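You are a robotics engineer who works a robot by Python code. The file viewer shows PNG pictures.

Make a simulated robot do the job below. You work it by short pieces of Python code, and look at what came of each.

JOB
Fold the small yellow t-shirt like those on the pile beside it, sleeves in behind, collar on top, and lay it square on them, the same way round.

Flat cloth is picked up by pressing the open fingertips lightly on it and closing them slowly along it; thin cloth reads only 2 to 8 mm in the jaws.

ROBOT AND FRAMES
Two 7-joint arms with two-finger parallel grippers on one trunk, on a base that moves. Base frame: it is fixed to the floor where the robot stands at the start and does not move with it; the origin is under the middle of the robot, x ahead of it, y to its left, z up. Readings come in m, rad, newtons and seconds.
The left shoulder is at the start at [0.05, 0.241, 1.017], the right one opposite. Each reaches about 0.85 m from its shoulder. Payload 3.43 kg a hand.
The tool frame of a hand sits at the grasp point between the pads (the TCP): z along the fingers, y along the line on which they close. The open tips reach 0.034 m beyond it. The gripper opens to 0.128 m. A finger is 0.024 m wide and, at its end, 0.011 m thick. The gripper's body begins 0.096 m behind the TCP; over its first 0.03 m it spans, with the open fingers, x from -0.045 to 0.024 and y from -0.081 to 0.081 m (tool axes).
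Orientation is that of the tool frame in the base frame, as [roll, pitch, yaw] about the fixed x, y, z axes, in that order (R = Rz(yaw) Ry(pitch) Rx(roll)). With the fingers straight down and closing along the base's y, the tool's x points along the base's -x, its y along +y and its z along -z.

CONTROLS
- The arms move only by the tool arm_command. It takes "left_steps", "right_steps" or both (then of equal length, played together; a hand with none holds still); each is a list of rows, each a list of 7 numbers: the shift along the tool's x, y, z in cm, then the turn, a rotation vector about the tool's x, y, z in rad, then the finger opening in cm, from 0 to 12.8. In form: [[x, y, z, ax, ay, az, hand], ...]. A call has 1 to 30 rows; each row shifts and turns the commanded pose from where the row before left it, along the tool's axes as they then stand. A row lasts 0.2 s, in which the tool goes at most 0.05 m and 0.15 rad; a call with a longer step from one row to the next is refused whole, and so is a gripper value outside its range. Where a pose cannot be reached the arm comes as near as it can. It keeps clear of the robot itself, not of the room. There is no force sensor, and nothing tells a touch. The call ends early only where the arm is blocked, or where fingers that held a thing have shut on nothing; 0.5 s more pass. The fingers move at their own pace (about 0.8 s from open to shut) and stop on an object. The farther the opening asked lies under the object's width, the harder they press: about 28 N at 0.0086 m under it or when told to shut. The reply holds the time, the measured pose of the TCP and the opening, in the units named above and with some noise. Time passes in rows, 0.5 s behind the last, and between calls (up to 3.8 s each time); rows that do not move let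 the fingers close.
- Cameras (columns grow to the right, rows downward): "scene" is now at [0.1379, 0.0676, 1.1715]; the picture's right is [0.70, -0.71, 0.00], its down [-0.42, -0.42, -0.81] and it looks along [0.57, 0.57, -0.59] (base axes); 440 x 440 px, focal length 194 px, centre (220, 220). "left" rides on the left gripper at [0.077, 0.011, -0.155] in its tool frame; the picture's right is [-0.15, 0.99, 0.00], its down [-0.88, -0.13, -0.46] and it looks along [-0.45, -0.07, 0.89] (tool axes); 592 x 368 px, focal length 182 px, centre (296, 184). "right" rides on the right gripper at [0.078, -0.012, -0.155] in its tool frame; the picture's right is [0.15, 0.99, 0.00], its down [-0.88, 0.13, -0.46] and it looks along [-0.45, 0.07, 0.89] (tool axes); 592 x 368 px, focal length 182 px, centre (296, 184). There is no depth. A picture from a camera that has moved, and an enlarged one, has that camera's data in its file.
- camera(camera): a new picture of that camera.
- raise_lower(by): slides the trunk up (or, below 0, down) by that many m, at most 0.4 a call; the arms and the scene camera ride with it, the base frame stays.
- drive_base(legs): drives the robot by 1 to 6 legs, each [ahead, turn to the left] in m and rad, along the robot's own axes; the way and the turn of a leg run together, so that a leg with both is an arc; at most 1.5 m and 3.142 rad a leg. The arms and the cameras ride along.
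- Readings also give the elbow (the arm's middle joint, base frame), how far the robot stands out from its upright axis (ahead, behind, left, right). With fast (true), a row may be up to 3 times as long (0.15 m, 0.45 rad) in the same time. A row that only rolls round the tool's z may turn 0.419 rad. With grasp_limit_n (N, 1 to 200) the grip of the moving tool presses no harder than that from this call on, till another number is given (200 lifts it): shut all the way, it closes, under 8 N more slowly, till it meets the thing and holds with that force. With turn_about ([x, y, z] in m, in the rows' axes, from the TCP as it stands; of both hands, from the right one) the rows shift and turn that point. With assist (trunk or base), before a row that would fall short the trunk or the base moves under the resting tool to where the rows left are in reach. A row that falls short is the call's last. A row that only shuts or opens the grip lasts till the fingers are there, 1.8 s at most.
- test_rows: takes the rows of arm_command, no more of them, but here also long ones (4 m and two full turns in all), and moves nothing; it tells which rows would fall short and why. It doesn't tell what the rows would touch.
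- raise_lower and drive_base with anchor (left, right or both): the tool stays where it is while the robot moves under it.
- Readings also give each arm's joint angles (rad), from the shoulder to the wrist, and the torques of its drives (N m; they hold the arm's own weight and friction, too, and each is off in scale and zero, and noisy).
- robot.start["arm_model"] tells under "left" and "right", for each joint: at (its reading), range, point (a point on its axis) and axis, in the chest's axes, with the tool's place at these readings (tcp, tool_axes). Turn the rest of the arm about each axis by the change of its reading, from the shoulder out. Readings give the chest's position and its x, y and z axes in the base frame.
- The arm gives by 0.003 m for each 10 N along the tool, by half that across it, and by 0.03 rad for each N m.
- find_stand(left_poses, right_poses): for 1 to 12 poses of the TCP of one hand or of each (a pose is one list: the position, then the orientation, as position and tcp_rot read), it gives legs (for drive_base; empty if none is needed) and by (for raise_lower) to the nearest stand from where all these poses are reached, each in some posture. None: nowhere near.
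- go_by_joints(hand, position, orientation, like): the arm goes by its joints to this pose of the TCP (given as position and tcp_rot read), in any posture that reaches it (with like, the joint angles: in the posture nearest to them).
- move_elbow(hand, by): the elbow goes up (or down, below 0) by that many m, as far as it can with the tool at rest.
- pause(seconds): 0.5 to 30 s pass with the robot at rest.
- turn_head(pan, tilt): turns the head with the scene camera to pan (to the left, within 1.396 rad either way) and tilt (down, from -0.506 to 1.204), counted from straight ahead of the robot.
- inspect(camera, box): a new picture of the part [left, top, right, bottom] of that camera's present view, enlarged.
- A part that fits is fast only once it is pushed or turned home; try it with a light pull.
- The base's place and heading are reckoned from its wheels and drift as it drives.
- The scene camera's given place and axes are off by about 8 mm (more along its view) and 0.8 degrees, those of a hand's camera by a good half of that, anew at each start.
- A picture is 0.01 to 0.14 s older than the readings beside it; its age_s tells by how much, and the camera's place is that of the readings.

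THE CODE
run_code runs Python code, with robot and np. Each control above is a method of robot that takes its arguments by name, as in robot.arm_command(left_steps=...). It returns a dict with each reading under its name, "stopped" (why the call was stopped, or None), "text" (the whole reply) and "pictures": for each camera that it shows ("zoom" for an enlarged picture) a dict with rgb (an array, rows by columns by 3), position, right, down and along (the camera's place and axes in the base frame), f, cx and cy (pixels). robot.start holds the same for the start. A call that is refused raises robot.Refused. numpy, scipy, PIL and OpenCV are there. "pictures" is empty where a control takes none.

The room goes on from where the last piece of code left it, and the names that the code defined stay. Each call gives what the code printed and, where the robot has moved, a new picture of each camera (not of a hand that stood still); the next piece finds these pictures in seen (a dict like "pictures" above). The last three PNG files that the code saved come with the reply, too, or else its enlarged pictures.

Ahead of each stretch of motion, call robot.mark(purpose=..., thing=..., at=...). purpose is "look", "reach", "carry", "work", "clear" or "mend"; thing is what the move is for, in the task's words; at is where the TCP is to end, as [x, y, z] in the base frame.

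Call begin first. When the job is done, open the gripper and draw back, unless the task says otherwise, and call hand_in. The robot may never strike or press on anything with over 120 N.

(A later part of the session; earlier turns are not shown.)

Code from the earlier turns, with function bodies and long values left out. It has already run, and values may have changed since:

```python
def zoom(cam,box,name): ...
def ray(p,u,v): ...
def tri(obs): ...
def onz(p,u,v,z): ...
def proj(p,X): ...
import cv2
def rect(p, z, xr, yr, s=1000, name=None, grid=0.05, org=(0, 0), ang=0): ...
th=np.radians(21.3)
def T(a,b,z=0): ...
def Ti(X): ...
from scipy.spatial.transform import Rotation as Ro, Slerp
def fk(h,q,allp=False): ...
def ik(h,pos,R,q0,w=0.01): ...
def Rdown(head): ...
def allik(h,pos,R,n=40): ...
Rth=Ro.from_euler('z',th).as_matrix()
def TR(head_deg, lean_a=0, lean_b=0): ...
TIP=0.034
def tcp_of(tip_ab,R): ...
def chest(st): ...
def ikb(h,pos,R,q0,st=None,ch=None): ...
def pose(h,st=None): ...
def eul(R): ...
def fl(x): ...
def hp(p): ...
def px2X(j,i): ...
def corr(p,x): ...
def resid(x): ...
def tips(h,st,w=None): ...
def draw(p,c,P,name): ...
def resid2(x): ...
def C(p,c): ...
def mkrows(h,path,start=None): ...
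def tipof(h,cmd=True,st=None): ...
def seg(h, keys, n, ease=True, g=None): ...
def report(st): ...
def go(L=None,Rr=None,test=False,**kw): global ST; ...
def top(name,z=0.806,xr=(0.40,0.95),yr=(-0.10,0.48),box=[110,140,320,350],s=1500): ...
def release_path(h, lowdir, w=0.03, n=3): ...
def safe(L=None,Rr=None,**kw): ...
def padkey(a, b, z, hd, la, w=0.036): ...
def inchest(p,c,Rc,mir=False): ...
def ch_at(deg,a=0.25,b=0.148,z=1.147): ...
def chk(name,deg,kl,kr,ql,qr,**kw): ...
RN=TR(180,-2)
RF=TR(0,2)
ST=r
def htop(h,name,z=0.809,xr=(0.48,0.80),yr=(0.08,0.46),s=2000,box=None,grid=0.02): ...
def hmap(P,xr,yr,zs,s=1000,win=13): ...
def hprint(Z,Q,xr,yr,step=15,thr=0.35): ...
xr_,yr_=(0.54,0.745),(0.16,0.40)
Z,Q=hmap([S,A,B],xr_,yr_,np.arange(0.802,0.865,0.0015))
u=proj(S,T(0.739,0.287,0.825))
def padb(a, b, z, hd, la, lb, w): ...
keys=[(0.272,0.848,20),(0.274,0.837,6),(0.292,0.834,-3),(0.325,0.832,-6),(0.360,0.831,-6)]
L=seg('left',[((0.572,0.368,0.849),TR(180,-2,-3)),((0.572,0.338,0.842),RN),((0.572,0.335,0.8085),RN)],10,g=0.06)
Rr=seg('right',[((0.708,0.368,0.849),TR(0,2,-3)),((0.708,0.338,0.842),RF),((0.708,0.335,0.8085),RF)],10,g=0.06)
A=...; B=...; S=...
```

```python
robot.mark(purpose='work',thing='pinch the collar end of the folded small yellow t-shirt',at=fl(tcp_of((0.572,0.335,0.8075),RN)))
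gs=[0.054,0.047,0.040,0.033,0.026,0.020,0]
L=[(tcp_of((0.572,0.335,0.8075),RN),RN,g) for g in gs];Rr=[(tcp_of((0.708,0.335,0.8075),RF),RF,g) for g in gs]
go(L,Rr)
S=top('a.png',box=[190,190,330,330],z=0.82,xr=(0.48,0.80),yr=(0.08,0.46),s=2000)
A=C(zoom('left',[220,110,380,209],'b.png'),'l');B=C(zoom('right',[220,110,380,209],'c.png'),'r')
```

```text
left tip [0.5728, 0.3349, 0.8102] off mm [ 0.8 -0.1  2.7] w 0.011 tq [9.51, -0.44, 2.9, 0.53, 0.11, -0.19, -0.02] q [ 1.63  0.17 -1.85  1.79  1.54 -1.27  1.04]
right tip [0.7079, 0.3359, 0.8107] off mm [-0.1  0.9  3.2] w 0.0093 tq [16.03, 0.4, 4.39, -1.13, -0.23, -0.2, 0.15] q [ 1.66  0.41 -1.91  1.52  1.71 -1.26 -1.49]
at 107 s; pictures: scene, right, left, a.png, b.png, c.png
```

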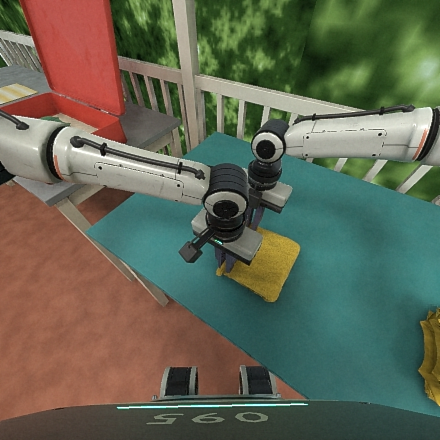

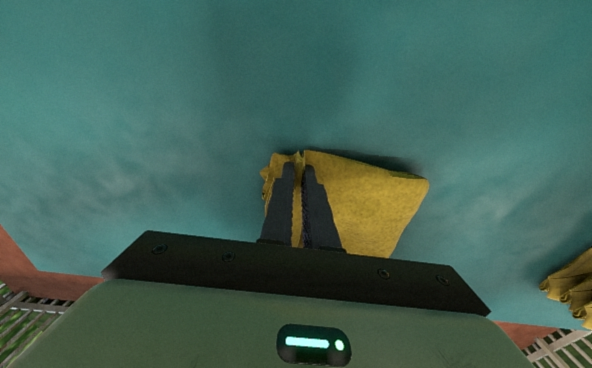

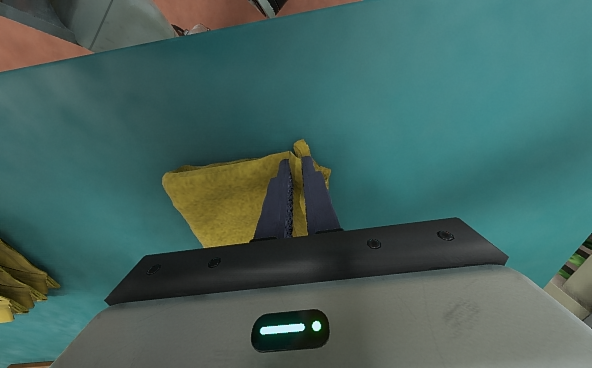

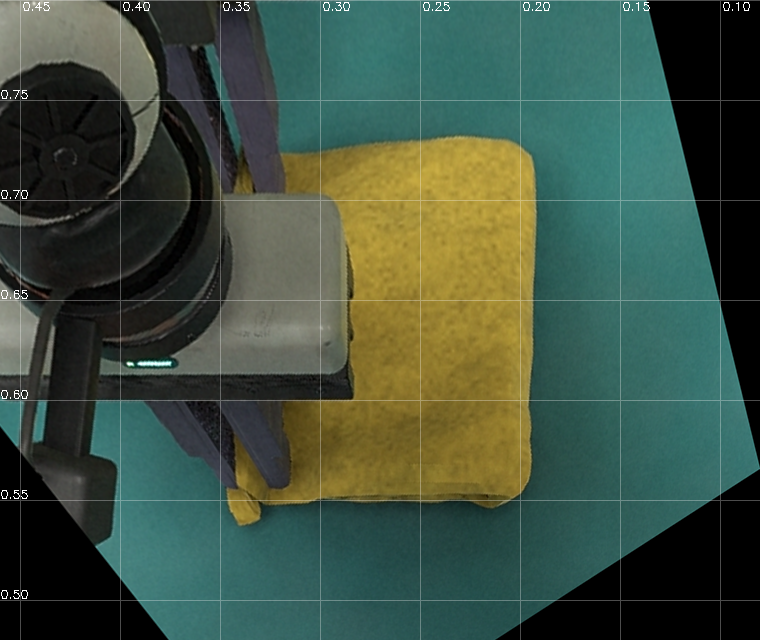

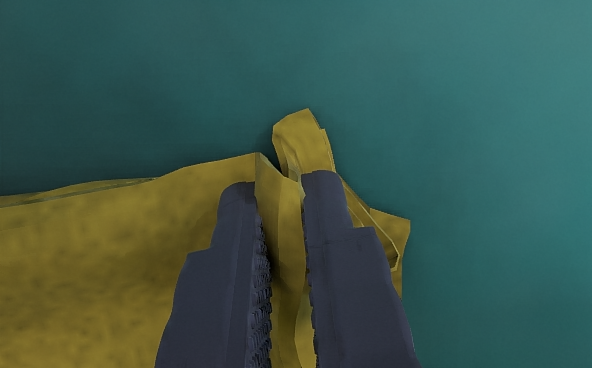

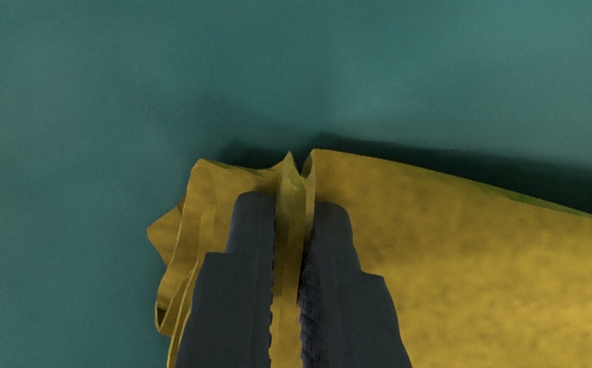

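```python
print(Ti(onz(A,410,220,0.803)),Ti(onz(B,147,232,0.803)))
A2=C(zoom('left',[265,125,345,205],'a.png'),'l');B2=C(zoom('right',[250,130,330,210],'b.png'),'r');S2=C(zoom('scene',[200,240,270,310],'c.png'),'s')
```

```text
[0.584 0.371 0.803] [0.698 0.379 0.803]
at 107 s; pictures: a.png, b.png, c.png
```

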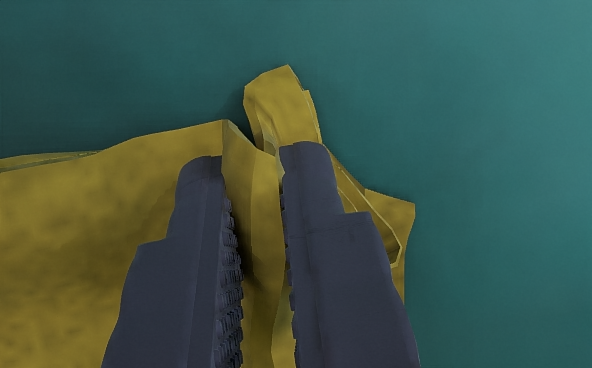

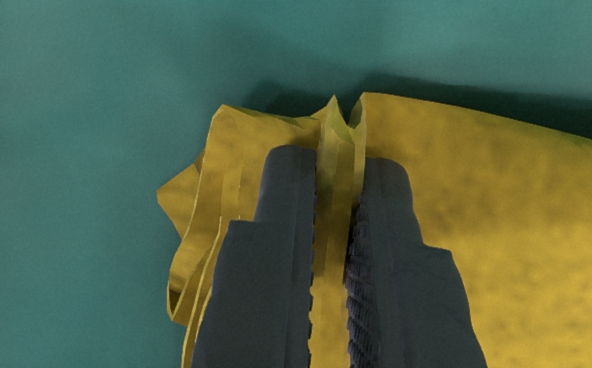

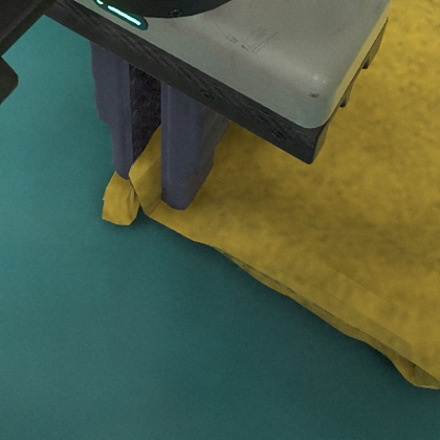

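```python
robot.mark(purpose='carry',thing='folded small yellow t-shirt',at=fl(tcp_of((0.572,0.329,0.85),RN)))
L=seg('left',[((0.572,0.329,0.85),RN)],6);Rr=seg('right',[((0.708,0.329,0.85),RF)],6)
go(L,Rr)
A=C(zoom('left',[220,110,380,209],'a.png'),'l');B=C(zoom('right',[220,110,380,209],'b.png'),'r');S2=C(zoom('scene',[195,215,305,325],'c.png'),'s')
```

```text
left tip [0.5723, 0.3293, 0.8503] off mm [0.3 0.3 0.3] w 0.0106 tq [11.0, 1.21, 4.26, 0.43, 0.1, -0.14, 0.01] q [ 1.69  0.17 -1.78  1.81  1.62 -1.34  1.04]
right tip [0.7079, 0.3293, 0.8498] off mm [-0.1  0.3 -0.2] w 0.0086 tq [19.74, -0.39, 7.07, -2.58, -0.2, 0.01, 0.15] q [ 1.73  0.44 -1.88  1.57  1.76 -1.33 -1.49]
at 109 s; pictures: scene, right, left, a.png, b.png, c.png
```

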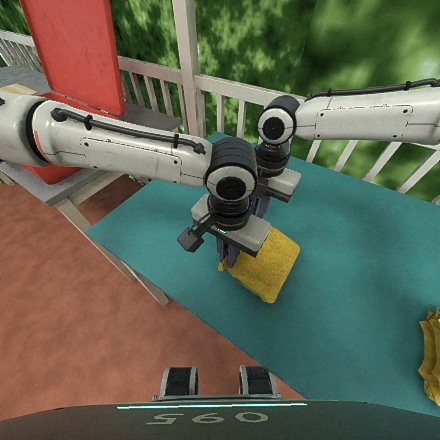

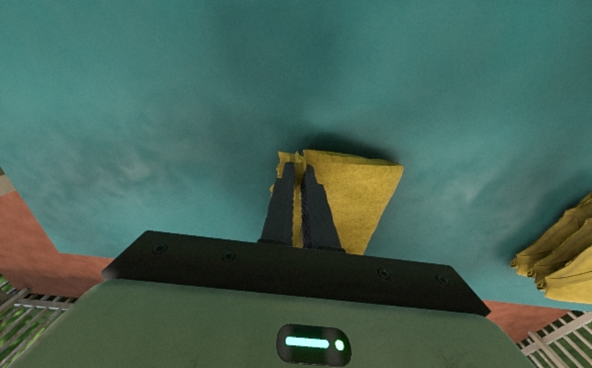

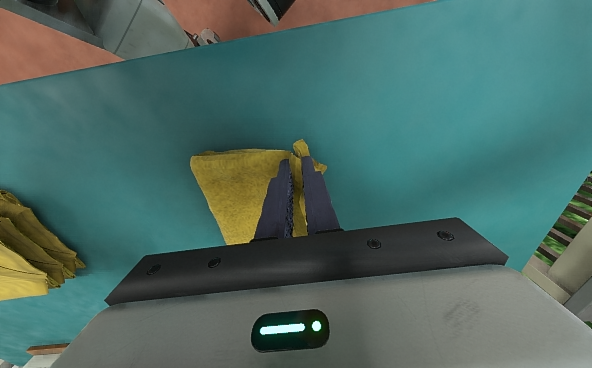

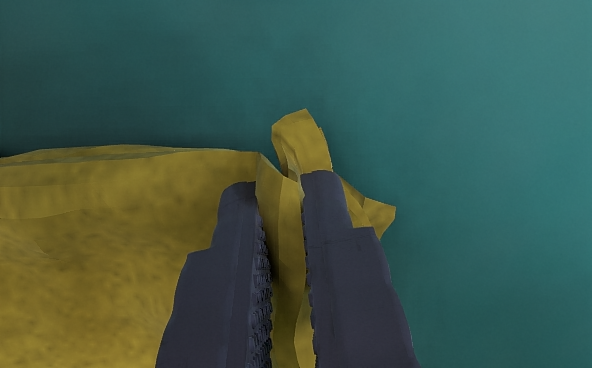

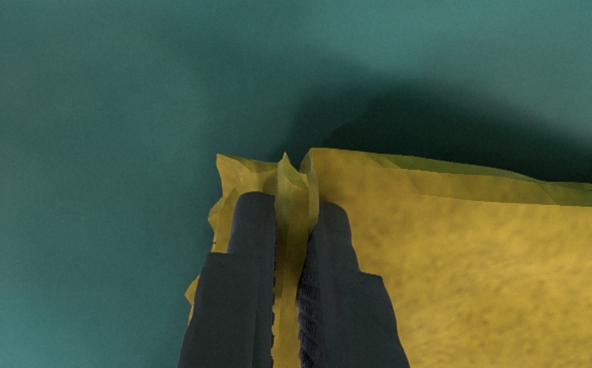

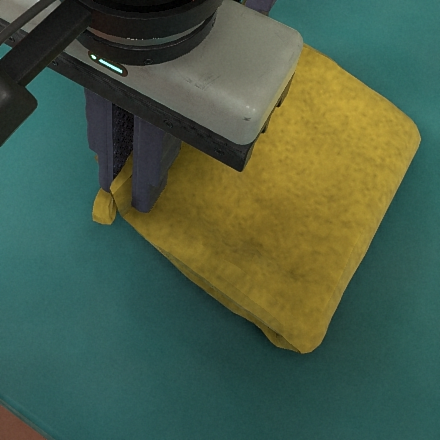

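```python
for nm,X in(('near collar',T(0.584,0.371,0.803)),('near shoulder',T(0.558,0.355,0.805)),('near side',T(0.553,0.30,0.805)),('far collar',T(0.698,0.379,0.803)),('far shoulder',T(0.72,0.362,0.805)),('far side',T(0.725,0.30,0.805))):
    print(nm,'A',proj(A,X).round(),'B',proj(B,X).round(),'S',proj(S2,X).round())
for z in(0.803,0.82,0.835): print(z,Ti(onz(A,396,207,z)),Ti(onz(B,184,293,z)),Ti(onz(B,207,220,z)))
```

```text
near collar A [405. 173.] B [150. 422.] S [ 85. 169.]
near shoulder A [354. 110.] B [180. 472.] S [ 84. 211.]
near side A [193. 121.] B [296. 494.] S [154. 263.]
far collar A [440. 413.] B [148. 181.] S [161.  47.]
far shoulder A [405. 458.] B [200. 131.] S [195.  36.]
far side A [273. 482.] B [379. 145.] S [274.  68.]
0.803 [0.597 0.367 0.803] [0.653 0.362 0.803] [0.686 0.356 0.803]
0.82 [0.589 0.365 0.82 ] [0.663 0.361 0.82 ] [0.694 0.355 0.82 ]
0.835 [0.582 0.363 0.835] [0.673 0.359 0.835] [0.701 0.354 0.835]
at 109 s; pictures: none, as the robot has not moved
```

```python
HALF=0.068
def pair(a,b,z,psi,lb=0,half=HALF):
    u=np.array([np.cos(np.radians(psi)),np.sin(np.radians(psi)),0]);m=np.array([a,b,z])
    Lm=Rth@Ro.from_rotvec([-np.radians(lb),0,0]).as_matrix()@Ro.from_euler('z',np.radians(psi)).as_matrix()@Rth.T
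    return (tuple(m-half*u),Lm@TR(180,-2)),(tuple(m+half*u),Lm@TR(0,2))
for zt in(1.147,1.22):
    ql=np.array(ST['left_joint angles']);qr=np.array(ST['right_joint angles'])
    for nm,deg,pp in(('lift',33,pair(0.64,0.29,0.95,-10)),('up',33,pair(0.62,0.31,1.04,-57)),('turned',-35,pair(0.539,-0.134,1.04,-125)),('mid',-35,pair(0.60,-0.25,1.04,-160,15)),('over',-35,pair(0.642,-0.305,1.02,-180,30)),('down',-35,pair(0.642,-0.22,0.95,-180,42)),('end',-35,pair(0.642,-0.173,0.89,-180,48)),('stroke',-35,pair(0.642,-0.19,0.89,-180,0)),('stroke',-35,pair(0.642,-0.07,0.89,-180,-6))):
        ql,qr=chk(nm,deg,*pp,ql,qr,z=zt)
    print()
```

```text
lift 33 left [ 1.84  0.12 -1.6   1.77  1.8  -1.5   0.89] err 0.0 0.0 marg 0.5 el [0.401 0.556 1.228]
lift 33 right [ 1.93  0.6  -1.82  1.72  1.89 -1.48 -1.32] err 0.0 0.0 marg 0.52 el [ 0.72  -0.024  1.237]
up 33 left [ 1.87  0.25 -1.41  1.63  1.89 -1.75 -0.13] err 0.0 0.0 marg 0.26 el [0.373 0.584 1.241]
up 33 right [ 2.22  0.64 -1.83  1.86  2.12 -1.54 -0.42] err 0.0 0.0 marg 0.47 el [ 0.692 -0.054  1.301]
turned -35 left [ 1.87  0.25 -1.41  1.63  1.89 -1.75 -0.13] err 0.0 0.0 marg 0.26 el [0.7   0.198 1.241]
turned -35 right [ 2.22  0.64 -1.83  1.86  2.12 -1.54 -0.42] err 0.0 0.0 marg 0.47 el [ 0.228 -0.337  1.301]
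mid -35 left [ 1.81  0.04 -1.43  1.02  1.72 -1.54 -1.16] err 0.0 0.0 marg 0.44 el [0.671 0.137 1.223]
mid -35 right [ 2.29  0.53 -2.    1.74  1.92 -1.54  0.09] err 0.0 0.0 marg 0.47 el [ 0.248 -0.316  1.323]
over -35 left [ 1.7  -0.02 -1.4   0.81  1.65 -1.27 -1.7 ] err 0.0 0.0 marg 0.38 el [0.665 0.119 1.191]
over -35 right [ 2.26  0.34 -2.12  1.69  1.73 -1.5   0.54] err 0.0 0.0 marg 0.45 el [ 0.297 -0.285  1.329]
down -35 left [ 1.47  0.49 -1.41  1.57  1.43 -0.95 -1.46] err 0.0 0.0 marg 0.89 el [0.733 0.259 1.12 ]
down -35 right [ 2.16 -0.01 -2.15  1.79  1.64 -1.54  0.97] err 0.0 0.0 marg 0.39 el [ 0.379 -0.214  1.311]
end -35 left [ 1.29  0.69 -1.45  1.77  1.28 -0.72 -1.45] err 0.0 0.0 marg 0.74 el [0.732 0.328 1.079]
end -35 right [ 2.02 -0.26 -2.21  1.7   1.61 -1.57  1.17] err 0.0 0.0 marg 0.14 el [ 0.429 -0.156  1.266]
stroke -35 left [ 1.56 -0.08 -1.48  0.73  1.53 -1.63 -1.72] err 0.0 0.0 marg 0.32 el [0.655 0.103 1.145]
stroke -35 right [ 1.92  0.44 -1.97  1.73  1.83 -1.26  0.57] err 0.0 0.0 marg 0.59 el [ 0.31  -0.33   1.238]
stroke -35 left [ 1.55  0.3  -1.5   1.32  1.57 -1.73 -1.5 ] err 0.0 0.0 marg 0.27 el [0.718 0.202 1.141]
stroke -35 right [ 1.9   0.27 -1.9   1.79  1.89 -1.18  0.81] err 0.0 0.0 marg 0.67 el [ 0.353 -0.297  1.239]

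lift 33 left [ 1.73  0.11 -1.72  1.8   1.67 -1.39  0.92] err 0.0 0.0 marg 0.51 el [0.41  0.557 1.266]
lift 33 right [ 1.82  0.6  -1.89  1.75  1.78 -1.35 -1.3 ] err 0.0 0.0 marg 0.66 el [ 0.728 -0.018  1.279]
up 33 left [ 1.79  0.28 -1.54  1.73  1.8  -1.6  -0.11] err 0.0 0.0 marg 0.41 el [0.373 0.594 1.288]
up 33 right [ 2.09  0.66 -1.88  1.96  1.96 -1.41 -0.36] err 0.0 0.0 marg 0.55 el [ 0.708 -0.05   1.341]
turned -35 left [ 1.79  0.28 -1.54  1.73  1.8  -1.6  -0.11] err 0.0 0.0 marg 0.41 el [0.71  0.201 1.288]
turned -35 right [ 2.09  0.66 -1.88  1.96  1.96 -1.41 -0.36] err 0.0 0.0 marg 0.55 el [ 0.238 -0.351  1.341]
mid -35 left [ 1.71  0.08 -1.52  1.14  1.68 -1.41 -1.12] err 0.0 0.0 marg 0.48 el [0.684 0.145 1.264]
mid -35 right [ 2.14  0.55 -2.02  1.83  1.78 -1.44  0.19] err 0.0 0.0 marg 0.54 el [ 0.261 -0.333  1.361]
over -35 left [ 1.6   0.01 -1.49  0.89  1.62 -1.13 -1.68] err 0.0 0.0 marg 0.42 el [0.674 0.126 1.23 ]
over -35 right [ 2.1   0.35 -2.12  1.74  1.57 -1.45  0.66] err 0.0 0.0 marg 0.44 el [ 0.316 -0.302  1.361]
down -35 left [ 1.37  0.48 -1.51  1.55  1.35 -0.8  -1.46] err 0.0 0.0 marg 0.88 el [0.73  0.261 1.166]
down -35 right [ 1.95 -0.02 -2.18  1.76  1.47 -1.54  1.08] err 0.0 0.0 marg 0.38 el [ 0.405 -0.226  1.324]
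end -35 left [ 1.2   0.66 -1.54  1.68  1.2  -0.57 -1.47] err 0.0 0.0 marg 0.83 el [0.725 0.323 1.126]
end -35 right [ 1.78 -0.27 -2.26  1.61  1.43 -1.61  1.23] err 0.0 0.0 marg 0.13 el [ 0.447 -0.166  1.268]
stroke -35 left [ 1.44 -0.1  -1.53  0.7   1.49 -1.51 -1.74] err 0.0 0.0 marg 0.31 el [0.65  0.102 1.182]
stroke -35 right [ 1.74  0.44 -1.98  1.71  1.66 -1.19  0.62] err 0.0 0.0 marg 0.59 el [ 0.321 -0.336  1.26 ]
stroke -35 left [ 1.44  0.29 -1.57  1.3   1.5  -1.6  -1.52] err 0.0 0.0 marg 0.4 el [0.715 0.202 1.181]
stroke -35 right [ 1.7   0.26 -1.91  1.77  1.68 -1.14  0.85] err 0.0 0.0 marg 0.65 el [ 0.365 -0.302  1.253]
at 109 s; pictures: none, as the robot has not moved
```

```python
def pairgo(keys,n,**kw):
    ks=[pair(*k) for k in keys]
    L=seg('left',[k[0] for k in ks],n);Rr=seg('right',[k[1] for k in ks],n)
    d=[np.linalg.norm((l[0]+l[1][:,2]*TIP)-(r[0]+r[1][:,2]*TIP)) for l,r in zip(L,Rr)]
    print('spacing',round(min(d),4),round(max(d),4),'max turn',max(np.linalg.norm(r[3:6]) for r in mkrows('left',L)+mkrows('right',Rr)).round(3))
    return safe(L,Rr,**kw)
robot.mark(purpose='carry',thing='folded small yellow t-shirt',at=fl(tcp_of(*pair(0.615,0.30,1.045,-57)[0])))
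if pairgo([(0.64,0.316,0.895,0),(0.639,0.298,0.94,0),(0.636,0.288,0.985,-5),(0.630,0.288,1.02,-20),(0.622,0.294,1.04,-39),(0.615,0.30,1.045,-57)],20):
    A=C(zoom('left',[200,100,400,224],'a.png'),'l');B=C(zoom('right',[200,100,400,224],'b.png'),'r')
```

```text
spacing 0.1356 0.1362 max turn 0.116
left tip [0.5783, 0.3578, 1.0446] off mm [ 0.3  0.7 -0.4] w 0.0103 tq [10.66, 1.93, 3.94, -0.55, -0.03, -0.15, -0.09] q [ 1.86  0.22 -1.38  1.64  1.88 -1.76 -0.1 ]
right tip [0.652, 0.2427, 1.0442] off mm [-0.  -0.2 -0.8] w 0.0082 tq [14.37, -0.49, 6.4, -4.22, -0.14, -0.07, 0.21] q [ 2.23  0.68 -1.82  1.91  2.12 -1.55 -0.39]
at 114 s; pictures: scene, right, left, a.png, b.png
```

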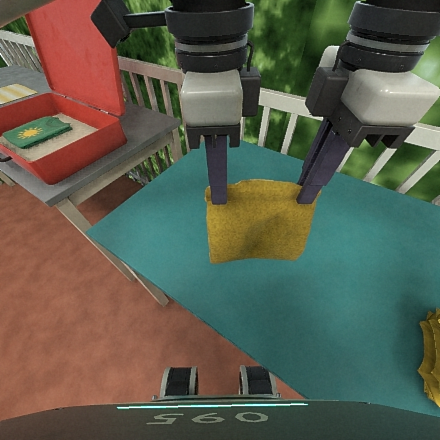

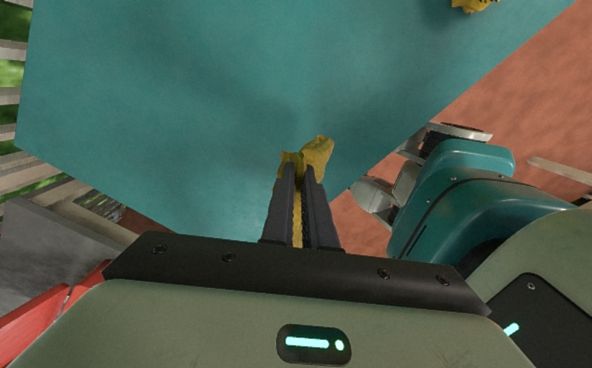

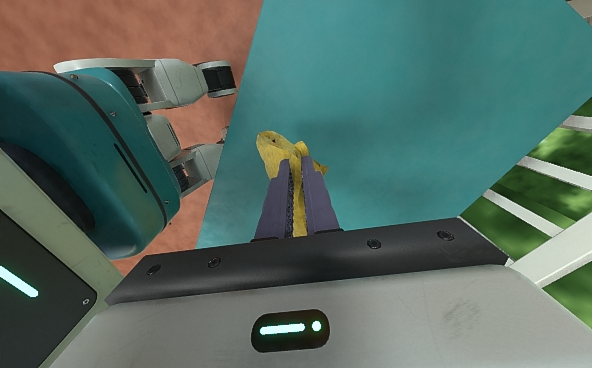

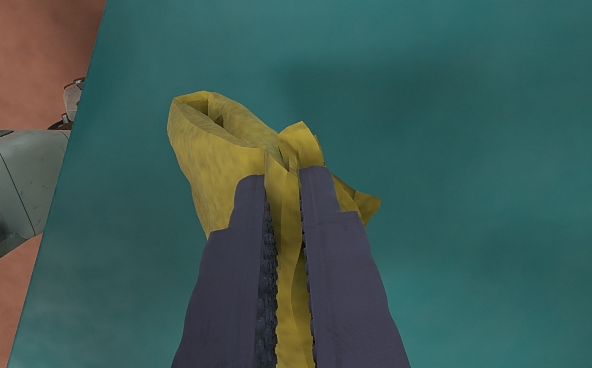

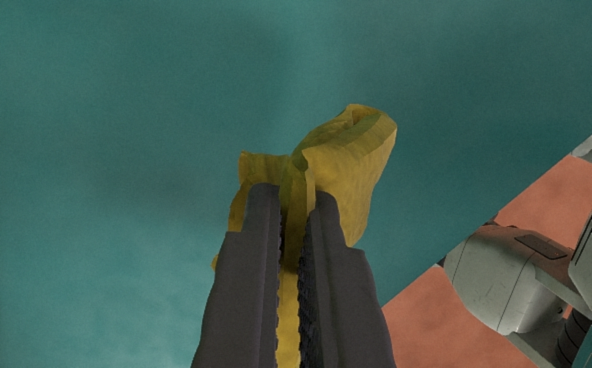

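```python
print('bottom corners',Ti(tri([(A,185,95),(C(seen['scene'],'s'),211,263)])[0]),Ti(tri([(B,368,105),(C(seen['scene'],'s'),302,259)])[0]))
robot.mark(purpose='carry',thing='folded small yellow t-shirt',at=fl(tcp_of(*pair(0.642,-0.30,1.03,-180,30)[0])))
r=robot.drive_base(legs=[[0,-1.12]]);ST=r;print(r['stopped'],Ti(chest(r)[0]),r['robot x, y, heading'],'short' in r['text'])
CMD={h:pose(h) for h in('left','right')};report(r)
d=tipof('right')-tipof('left');print((tipof('right')+tipof('left'))/2,np.degrees(np.arctan2(d[1],d[0])),np.linalg.norm(d))
```

```text
bottom corners [0.523 0.341 0.91 ] [0.625 0.198 0.922]
None [0.25  0.148 1.149] [0.1795, 0.2312, -0.181] False
left tip [0.5792, -0.0608, 1.0448] off mm [0. 0. 0.] w 0.0101 tq [10.61, 1.86, 4.11, -0.48, 0.01, -0.09, -0.15] q [ 1.86  0.22 -1.38  1.64  1.88 -1.76 -0.1 ]
right tip [0.5061, -0.1755, 1.0442] off mm [0. 0. 0.] w 0.0078 tq [14.53, -1.3, 6.1, -4.95, -0.12, -0.18, 0.21] q [ 2.23  0.68 -1.81  1.91  2.12 -1.55 -0.39]
[ 0.543 -0.118  1.045] -122.53335859670077 0.1359814410513852
at 117 s; pictures: scene, right, left
```

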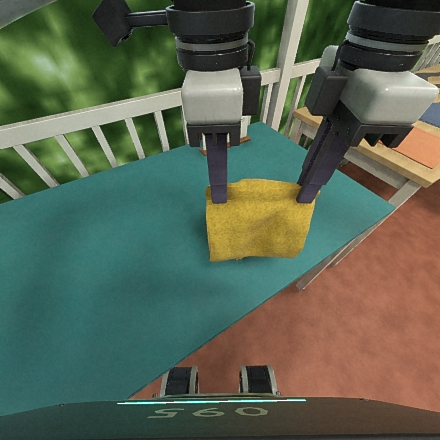

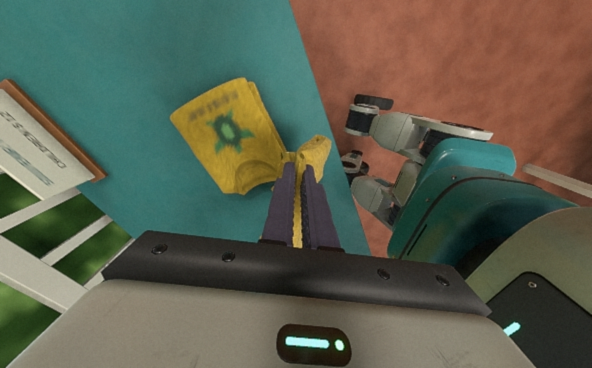

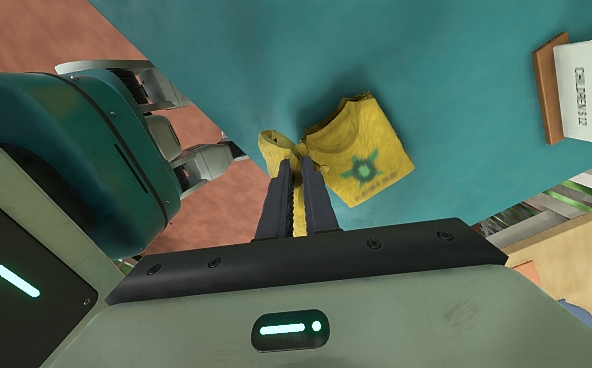

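```python
PR=htop('right','a.png',z=0.853,xr=(0.50,0.80),yr=(-0.36,-0.04),box=[140,65,360,202]);PL=htop('left','b.png',z=0.853,xr=(0.50,0.80),yr=(-0.36,-0.04),box=[240,82,460,219])
B=C(zoom('right',[240,120,360,195],'c.png'),'r')
```

```text
at 118 s; pictures: a.png, b.png, c.png
```

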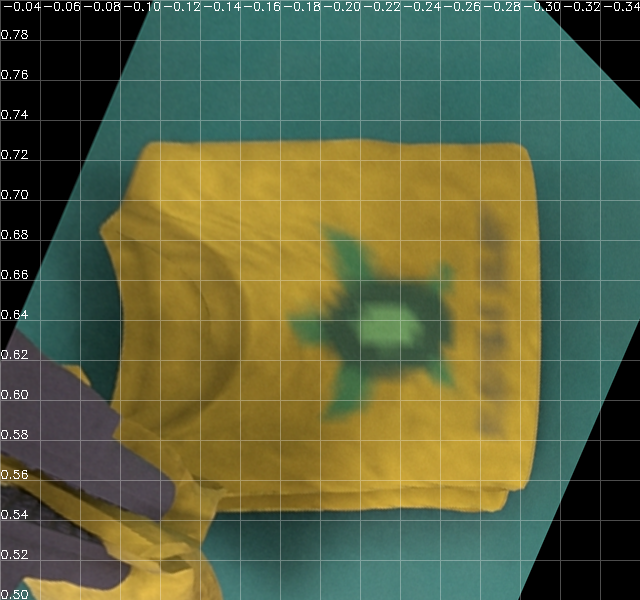

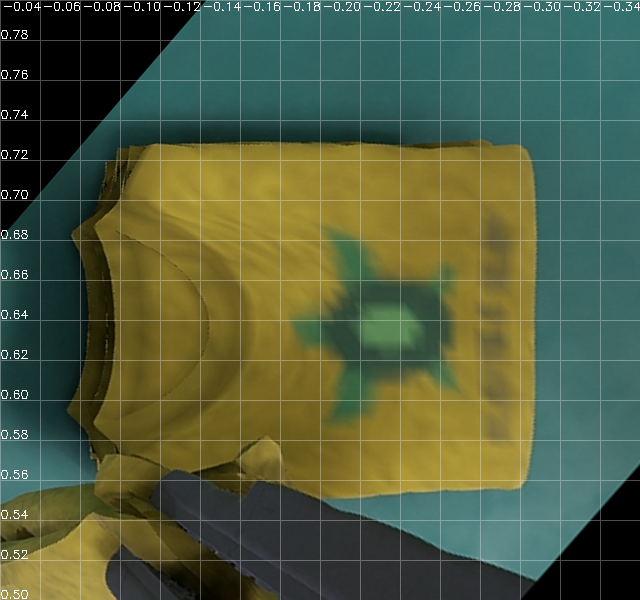

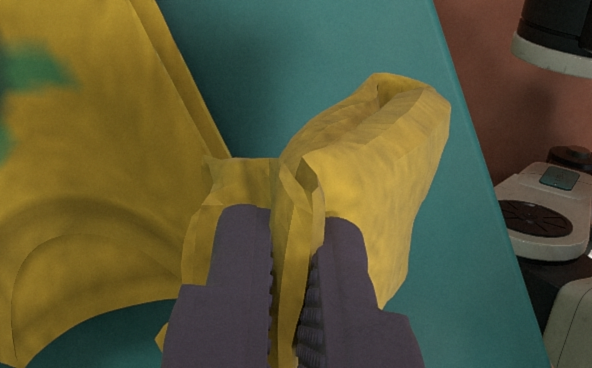

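```python
robot.mark(purpose='carry',thing='folded small yellow t-shirt',at=fl(tcp_of(*pair(0.641,-0.295,1.025,-180,36)[0])))
if pairgo([(0.568,-0.168,1.045,-138,7),(0.598,-0.222,1.043,-155,17),(0.625,-0.268,1.036,-170,28),(0.641,-0.295,1.025,-180,36)],17):
    A=C(zoom('left',[180,90,420,239],'a.png'),'l');B=C(zoom('right',[180,90,420,239],'b.png'),'r');S=C(zoom('scene',[150,150,330,330],'c.png'),'s')
```

```text
spacing 0.1359 0.1363 max turn 0.103
left tip [0.7091, -0.2946, 1.0249] off mm [ 0.1  0.4 -0.1] w 0.0099 tq [14.25, -0.28, 3.74, 0.9, 0.0, 0.44, -0.19] q [ 1.62  0.   -1.29  0.95  1.54 -1.21 -1.67]
right tip [0.5728, -0.2952, 1.0249] off mm [-0.2 -0.2 -0.1] w 0.0074 tq [17.22, 0.48, 5.33, -4.68, -0.55, -0.5, 0.14] q [ 2.3   0.35 -2.14  1.8   1.68 -1.56  0.67]
at 122 s; pictures: scene, right, left, a.png, b.png, c.png
```

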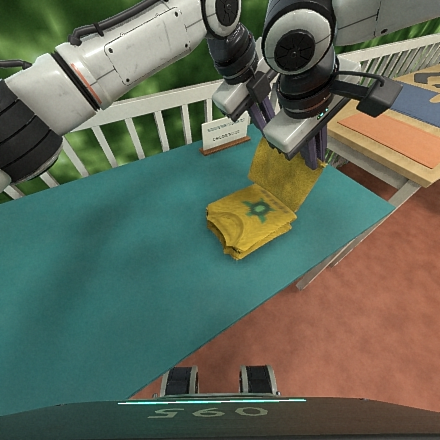

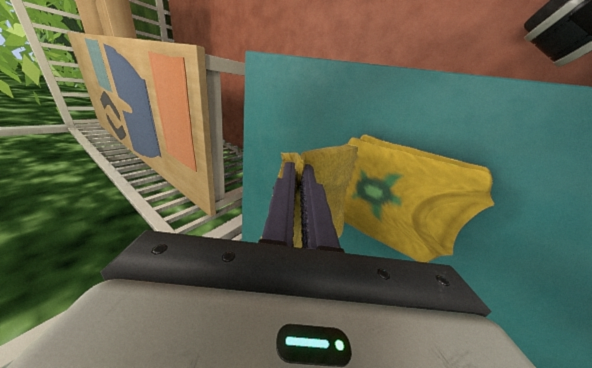

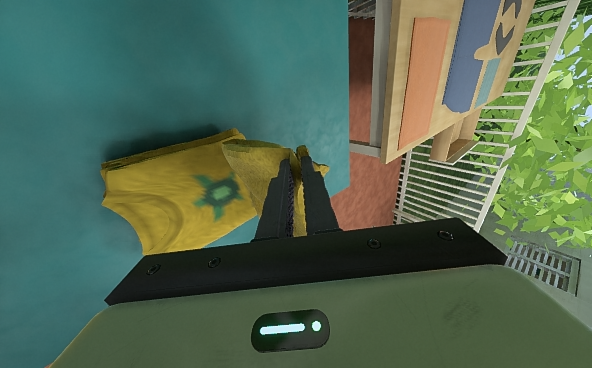

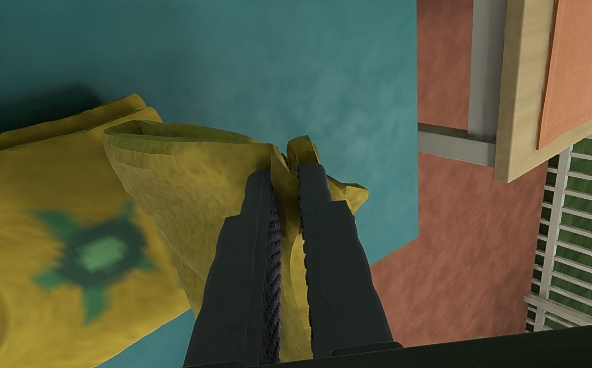

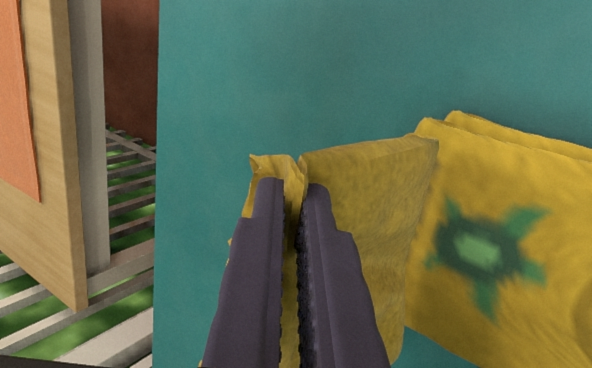

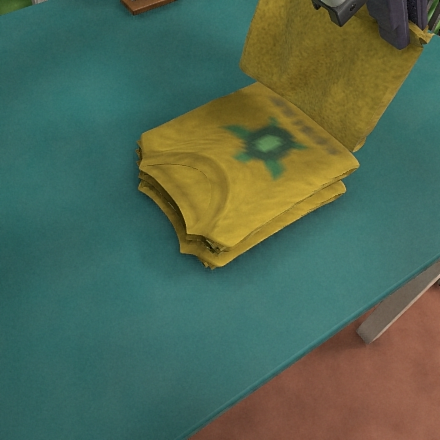

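```python
for o in([(A,104,134),(S,240,66)],[(B,438,141),(S,354,150)]):
    x,e=tri(o);print(Ti(x),e)
```

```text
[ 0.728 -0.256  0.894] [0.0, 0.0]
[ 0.558 -0.277  0.892] [0.0007, 0.0007]
at 122 s; pictures: none, as the robot has not moved
```

```python
robot.mark(purpose='carry',thing='folded small yellow t-shirt',at=fl(tcp_of(*pair(0.641,-0.345,0.988,-180,46)[0])))
if pairgo([(0.641,-0.326,1.022,-180,42),(0.641,-0.344,1.008,-180,46),(0.641,-0.345,0.988,-180,46)],9):
    A=C(zoom('left',[180,90,420,239],'a.png'),'l');B=C(zoom('right',[180,90,420,239],'b.png'),'r');S=C(zoom('scene',[195,135,335,275],'c.png'),'s')
```

```text
spacing 0.136 0.136 max turn 0.038
left tip [0.7087, -0.3445, 0.9882] off mm [-0.3  0.5  0.2] w 0.0099 tq [14.46, -0.34, 3.7, 1.5, -0.03, 0.63, -0.09] q [ 1.49 -0.02 -1.31  0.92  1.48 -0.94 -1.72]
right tip [0.5726, -0.3448, 0.9876] off mm [-0.4  0.2 -0.4] w 0.0074 tq [18.03, -0.05, 5.11, -4.24, -0.6, -0.7, 0.16] q [ 2.18  0.34 -2.23  1.84  1.43 -1.58  0.77]
at 124 s; pictures: scene, right, left, a.png, b.png, c.png
```

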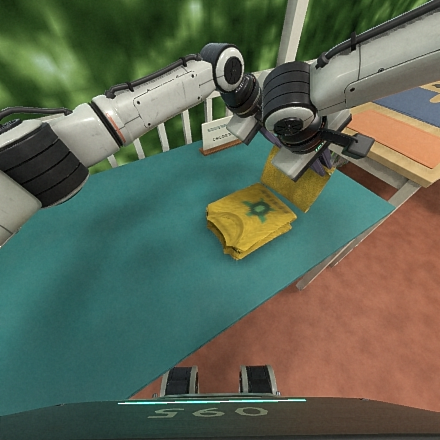

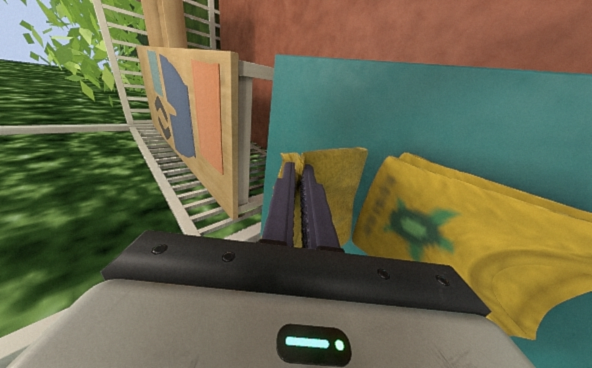

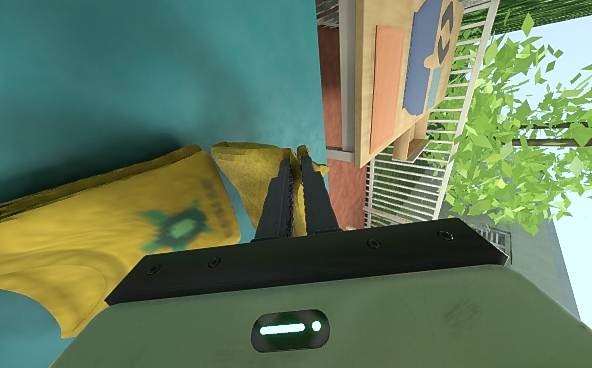

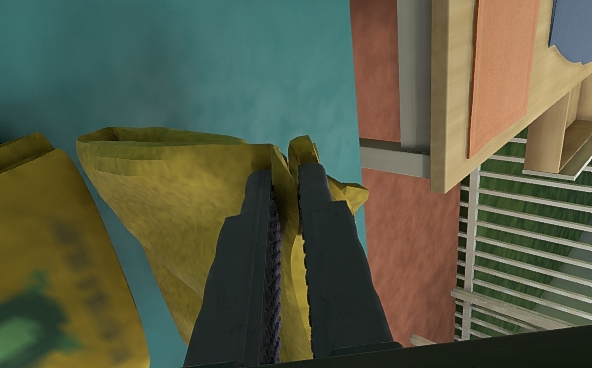

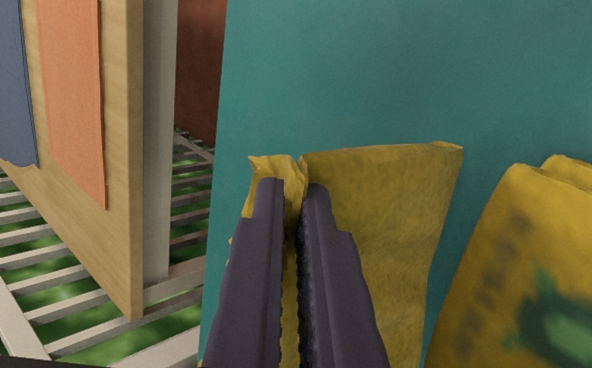

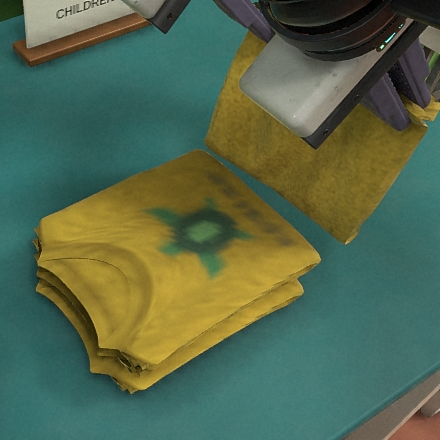

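```python
robot.mark(purpose='carry',thing='folded small yellow t-shirt',at=fl(tcp_of(*pair(0.641,-0.186,0.884,-180,48)[0])))
if pairgo([(0.641,-0.327,0.976,-180,46),(0.641,-0.292,0.974,-180,46),(0.641,-0.256,0.964,-180,47),(0.641,-0.224,0.942,-180,48),(0.641,-0.200,0.914,-180,48),(0.641,-0.186,0.884,-180,48)],20):
    A=C(zoom('left',[180,90,420,239],'a.png'),'l');B=C(zoom('right',[180,90,420,239],'b.png'),'r');S=C(zoom('scene',[195,135,335,275],'c.png'),'s')
```

```text
spacing 0.136 0.136 max turn 0.007
left tip [0.7087, -0.1862, 0.8848] off mm [-0.3 -0.2  0.8] w 0.0099 tq [12.26, 0.17, 4.59, 1.69, -0.12, 0.47, -0.05] q [ 1.24  0.55 -1.39  1.66  1.29 -0.76 -1.53]
right tip [0.5731, -0.1862, 0.8841] off mm [ 0.1 -0.2  0.1] w 0.0074 tq [15.9, 1.44, 4.49, -2.81, -0.32, -0.67, 0.07] q [ 1.94 -0.12 -2.18  1.77  1.51 -1.66  1.22]
at 129 s; pictures: scene, right, left, a.png, b.png, c.png
```

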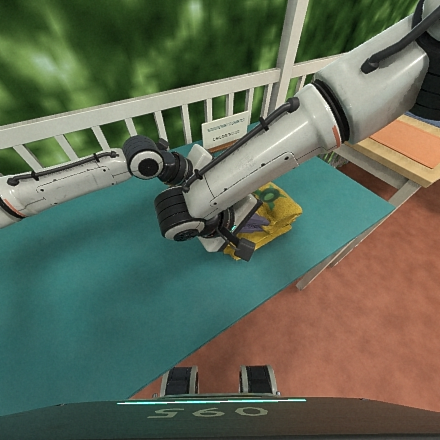

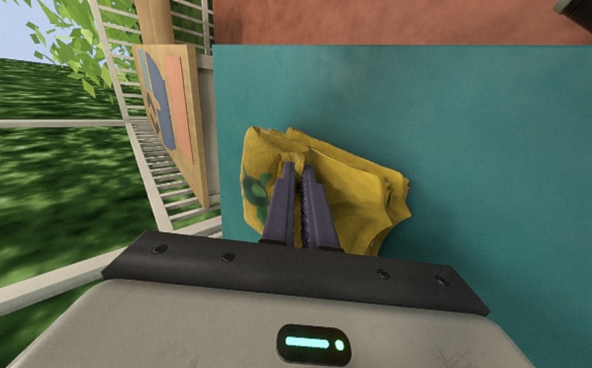

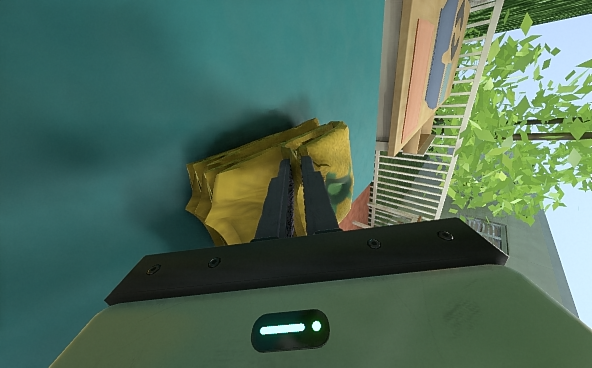

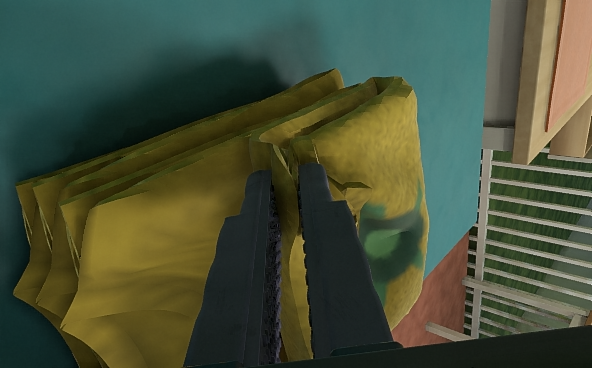

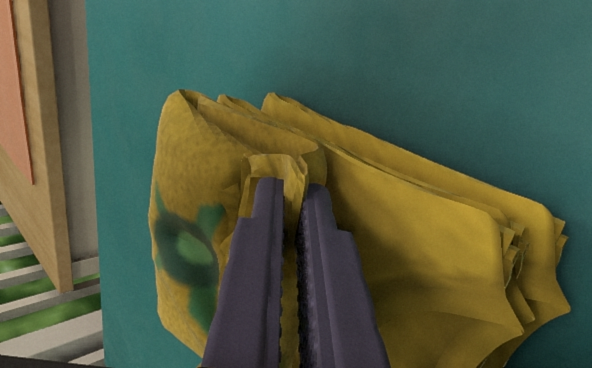

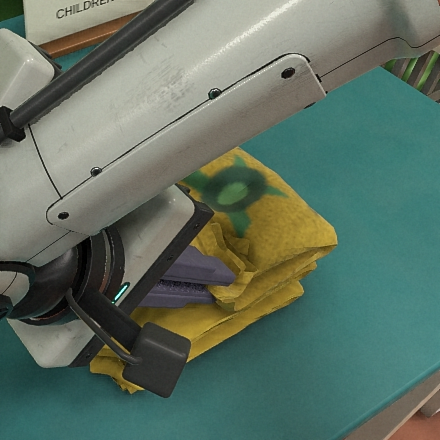

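```python
for nm,o in(('near crease',[(B,180,91),(S,337,241)]),('far crease',[(A,405,82),(S,238,147)]),('pile near crease',[(B,222,96),(S,319,262)]),('pile bottom',[(B,270,94),(S,303,291)])):
    x,e=tri(o);print(nm,Ti(x),e)
xr_,yr_=(0.54,0.745),(-0.335,-0.185)
Z,Q=hmap([S,A,B],xr_,yr_,np.arange(0.85,0.915,0.0015));hprint(Z,Q,xr_,yr_)
rect(S,0.875,(0.50,0.80),(-0.36,-0.04),s=2000,name='a.png',ang=th,grid=0.02);rect(A,0.875,(0.50,0.80),(-0.36,-0.04),s=2000,name='b.png',ang=th,grid=0.02);rect(B,0.875,(0.50,0.80),(-0.36,-0.04),s=2000,name='c.png',ang=th,grid=0.02);
```

```text
near crease [ 0.557 -0.316  0.867] [0.0004, 0.0004]
far crease [ 0.714 -0.346  0.85 ] [0.0047, 0.0047]
pile near crease [ 0.559 -0.307  0.841] [0.0007, 0.0007]
pile bottom [ 0.555 -0.295  0.81 ] [0.0003, 0.0003]
  a\b  -185  -200  -215  -230  -245  -260  -275  -290  -305  -320
  745     .     .     .     .     .     .     .     .     .     .
  730     .     .     .     .     .     .     .     .     .     .
  715     .     .     .     .     .   881   883   886   865     .
  700     .     .     .     .   889   881   886   887   850     .
  685     .     .     .     .   892     .   869   889     .     .
  670     .     .     .     .     .   892   895     .     .     .
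  655     .     .     .     .     .     .     .     .     .     .
  640     .     .     .     .     .     .     .     .     .   850
  625     .     .     .     .     .     .     .     .     .     .
  610     .     .     .     .     .   890   893     .     .     .
  595     .     .     .     .   905   892   893   892     .     .
  580     .     .   892   889   890   892   892     .   883     .
  565   851     .   890   887   872   863   874   878   877     .
  550   890   884   886   883   886   886     .     .     .     .
at 129 s; pictures: a.png, b.png, c.png
```

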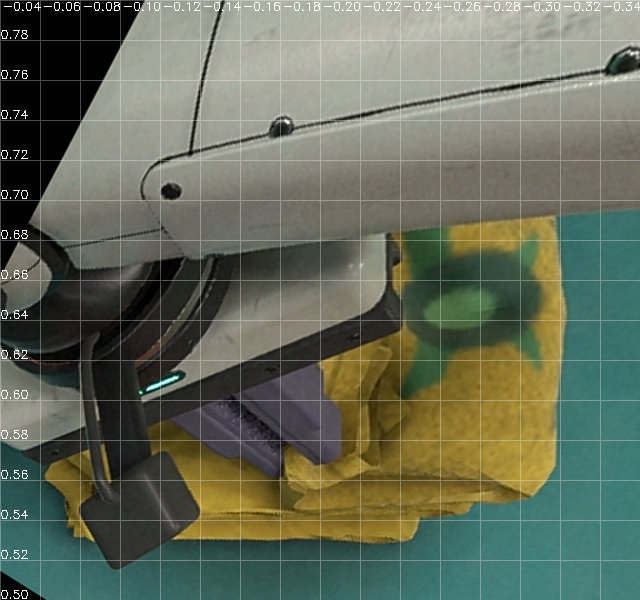

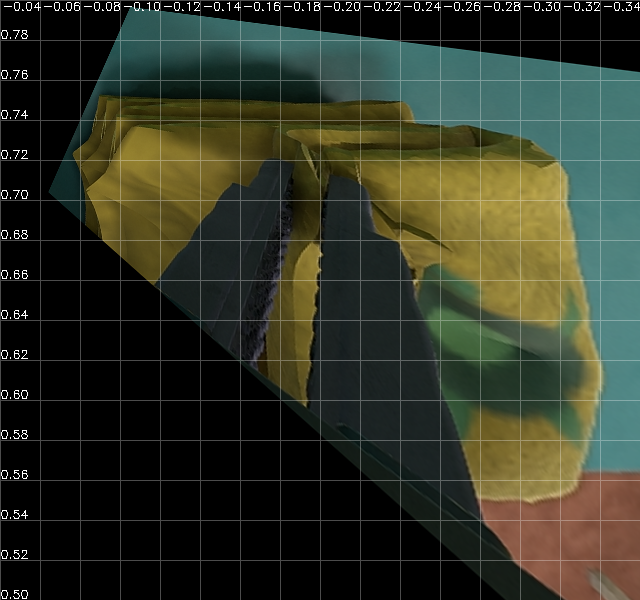

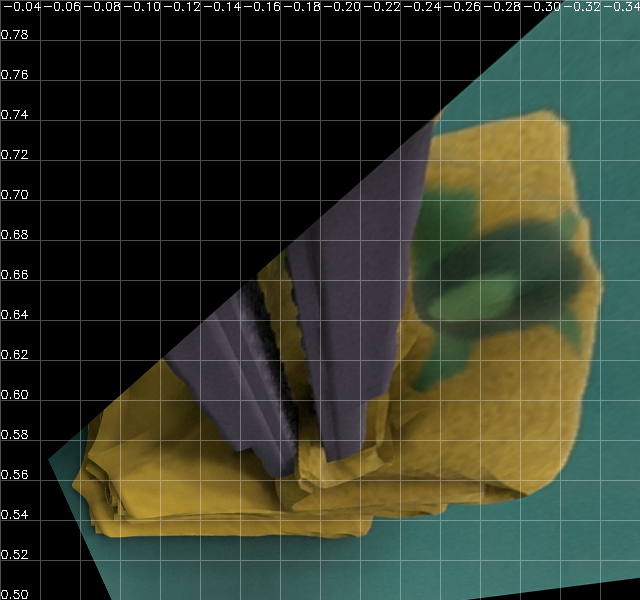

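```python
robot.mark(purpose='carry',thing='folded small yellow t-shirt',at=fl(tcp_of(*pair(0.641,-0.174,0.882,-180,48)[0])))
if pairgo([(0.641,-0.174,0.882,-180,48)],4):
    B=C(zoom('right',[180,90,420,239],'b.png'),'r');S=C(zoom('scene',[195,135,335,275],'c.png'),'s')
```

```text
spacing 0.136 0.136 max turn 0.0
left tip [0.7089, -0.1741, 0.8819] off mm [-0.1 -0.1 -0.1] w 0.0099 tq [12.0, 1.23, 4.7, 1.9, -0.04, 0.43, -0.15] q [ 1.23  0.59 -1.39  1.69  1.28 -0.76 -1.53]
right tip [0.5727, -0.1741, 0.8824] off mm [-0.3 -0.1  0.4] w 0.0076 tq [15.86, 1.17, 4.98, -2.88, -0.2, -0.82, 0.08] q [ 1.93 -0.14 -2.16  1.76  1.52 -1.68  1.23]
at 130 s; pictures: scene, right, left, b.png, c.png
```

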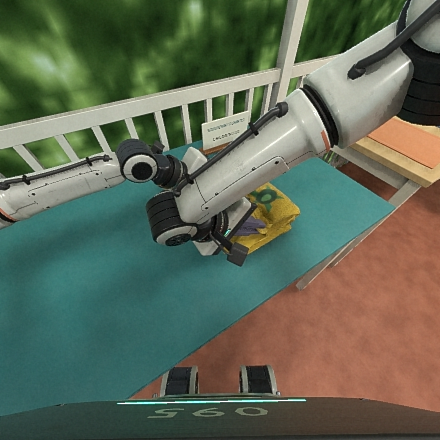

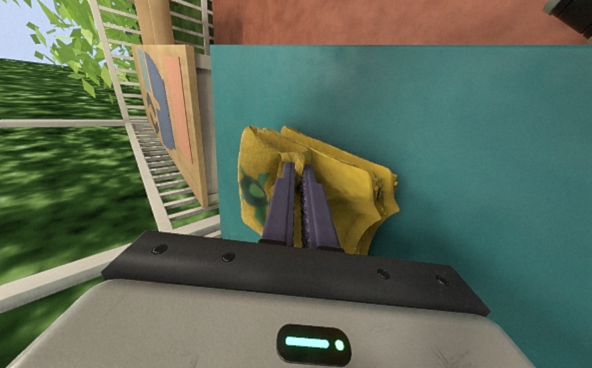

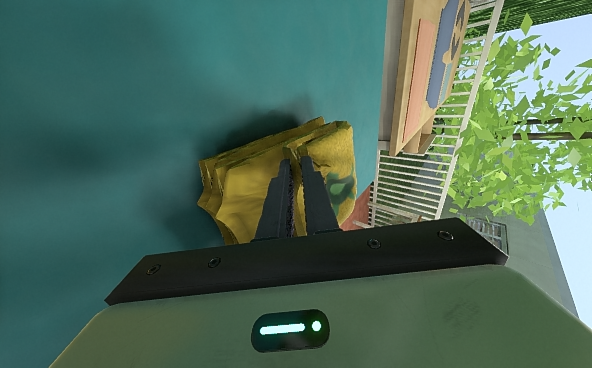

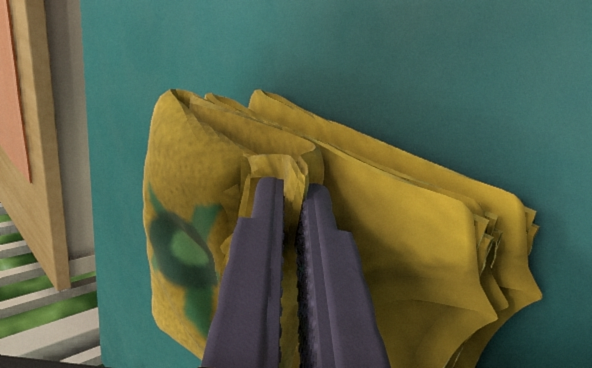

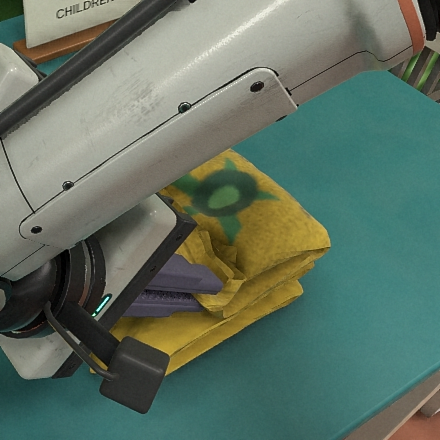

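```python
for nm,o in(('near crease',[(B,170,90),(S,331,245)]),('pile near crease',[(B,208,94),(S,319,263)])):
    x,e=tri(o);print(nm,Ti(x),e)
robot.mark(purpose='clear',thing='folded small yellow t-shirt',at=fl(tcp_of(*pair(0.641,-0.194,0.904,-180,48)[0])))
def release2(h,w,n=4):
    p,R=CMD[h];y=R[:,1]*(1 if R[2,1]>0 else -1);w0=ST[h+'_grip_width']
    return [(p+y*(w-w0)/2*min(1,(i+1)/(n-1)),R,w0+(w-w0)*min(1,(i+1)/(n-1))) for i in range(n)]
L=release2('left',0.068);Rr=release2('right',0.068)
if safe(L,Rr):
    A=C(zoom('left',[180,90,420,239],'a.png'),'l');B=C(zoom('right',[180,90,420,239],'b.png'),'r');S=C(zoom('scene',[195,135,335,275],'c.png'),'s')
```

```text
near crease [ 0.555 -0.303  0.872] [0.0002, 0.0002]
pile near crease [ 0.558 -0.304  0.844] [0.0005, 0.0005]
left tip [0.7083, -0.1938, 0.9043] off mm [-0.7 -0.3  0.7] w 0.0682 tq [11.85, 0.58, 4.71, 1.87, -0.12, 0.61, 0.01] q [ 1.28  0.53 -1.39  1.65  1.31 -0.79 -1.51]
right tip [0.5728, -0.1943, 0.905] off mm [-0.2 -0.1  0.5] w 0.0674 tq [16.2, 0.8, 4.53, -3.24, -0.37, -0.89, 0.12] q [ 1.98 -0.07 -2.15  1.8   1.52 -1.68  1.18]
at 132 s; pictures: scene, right, left, a.png, b.png, c.png
```

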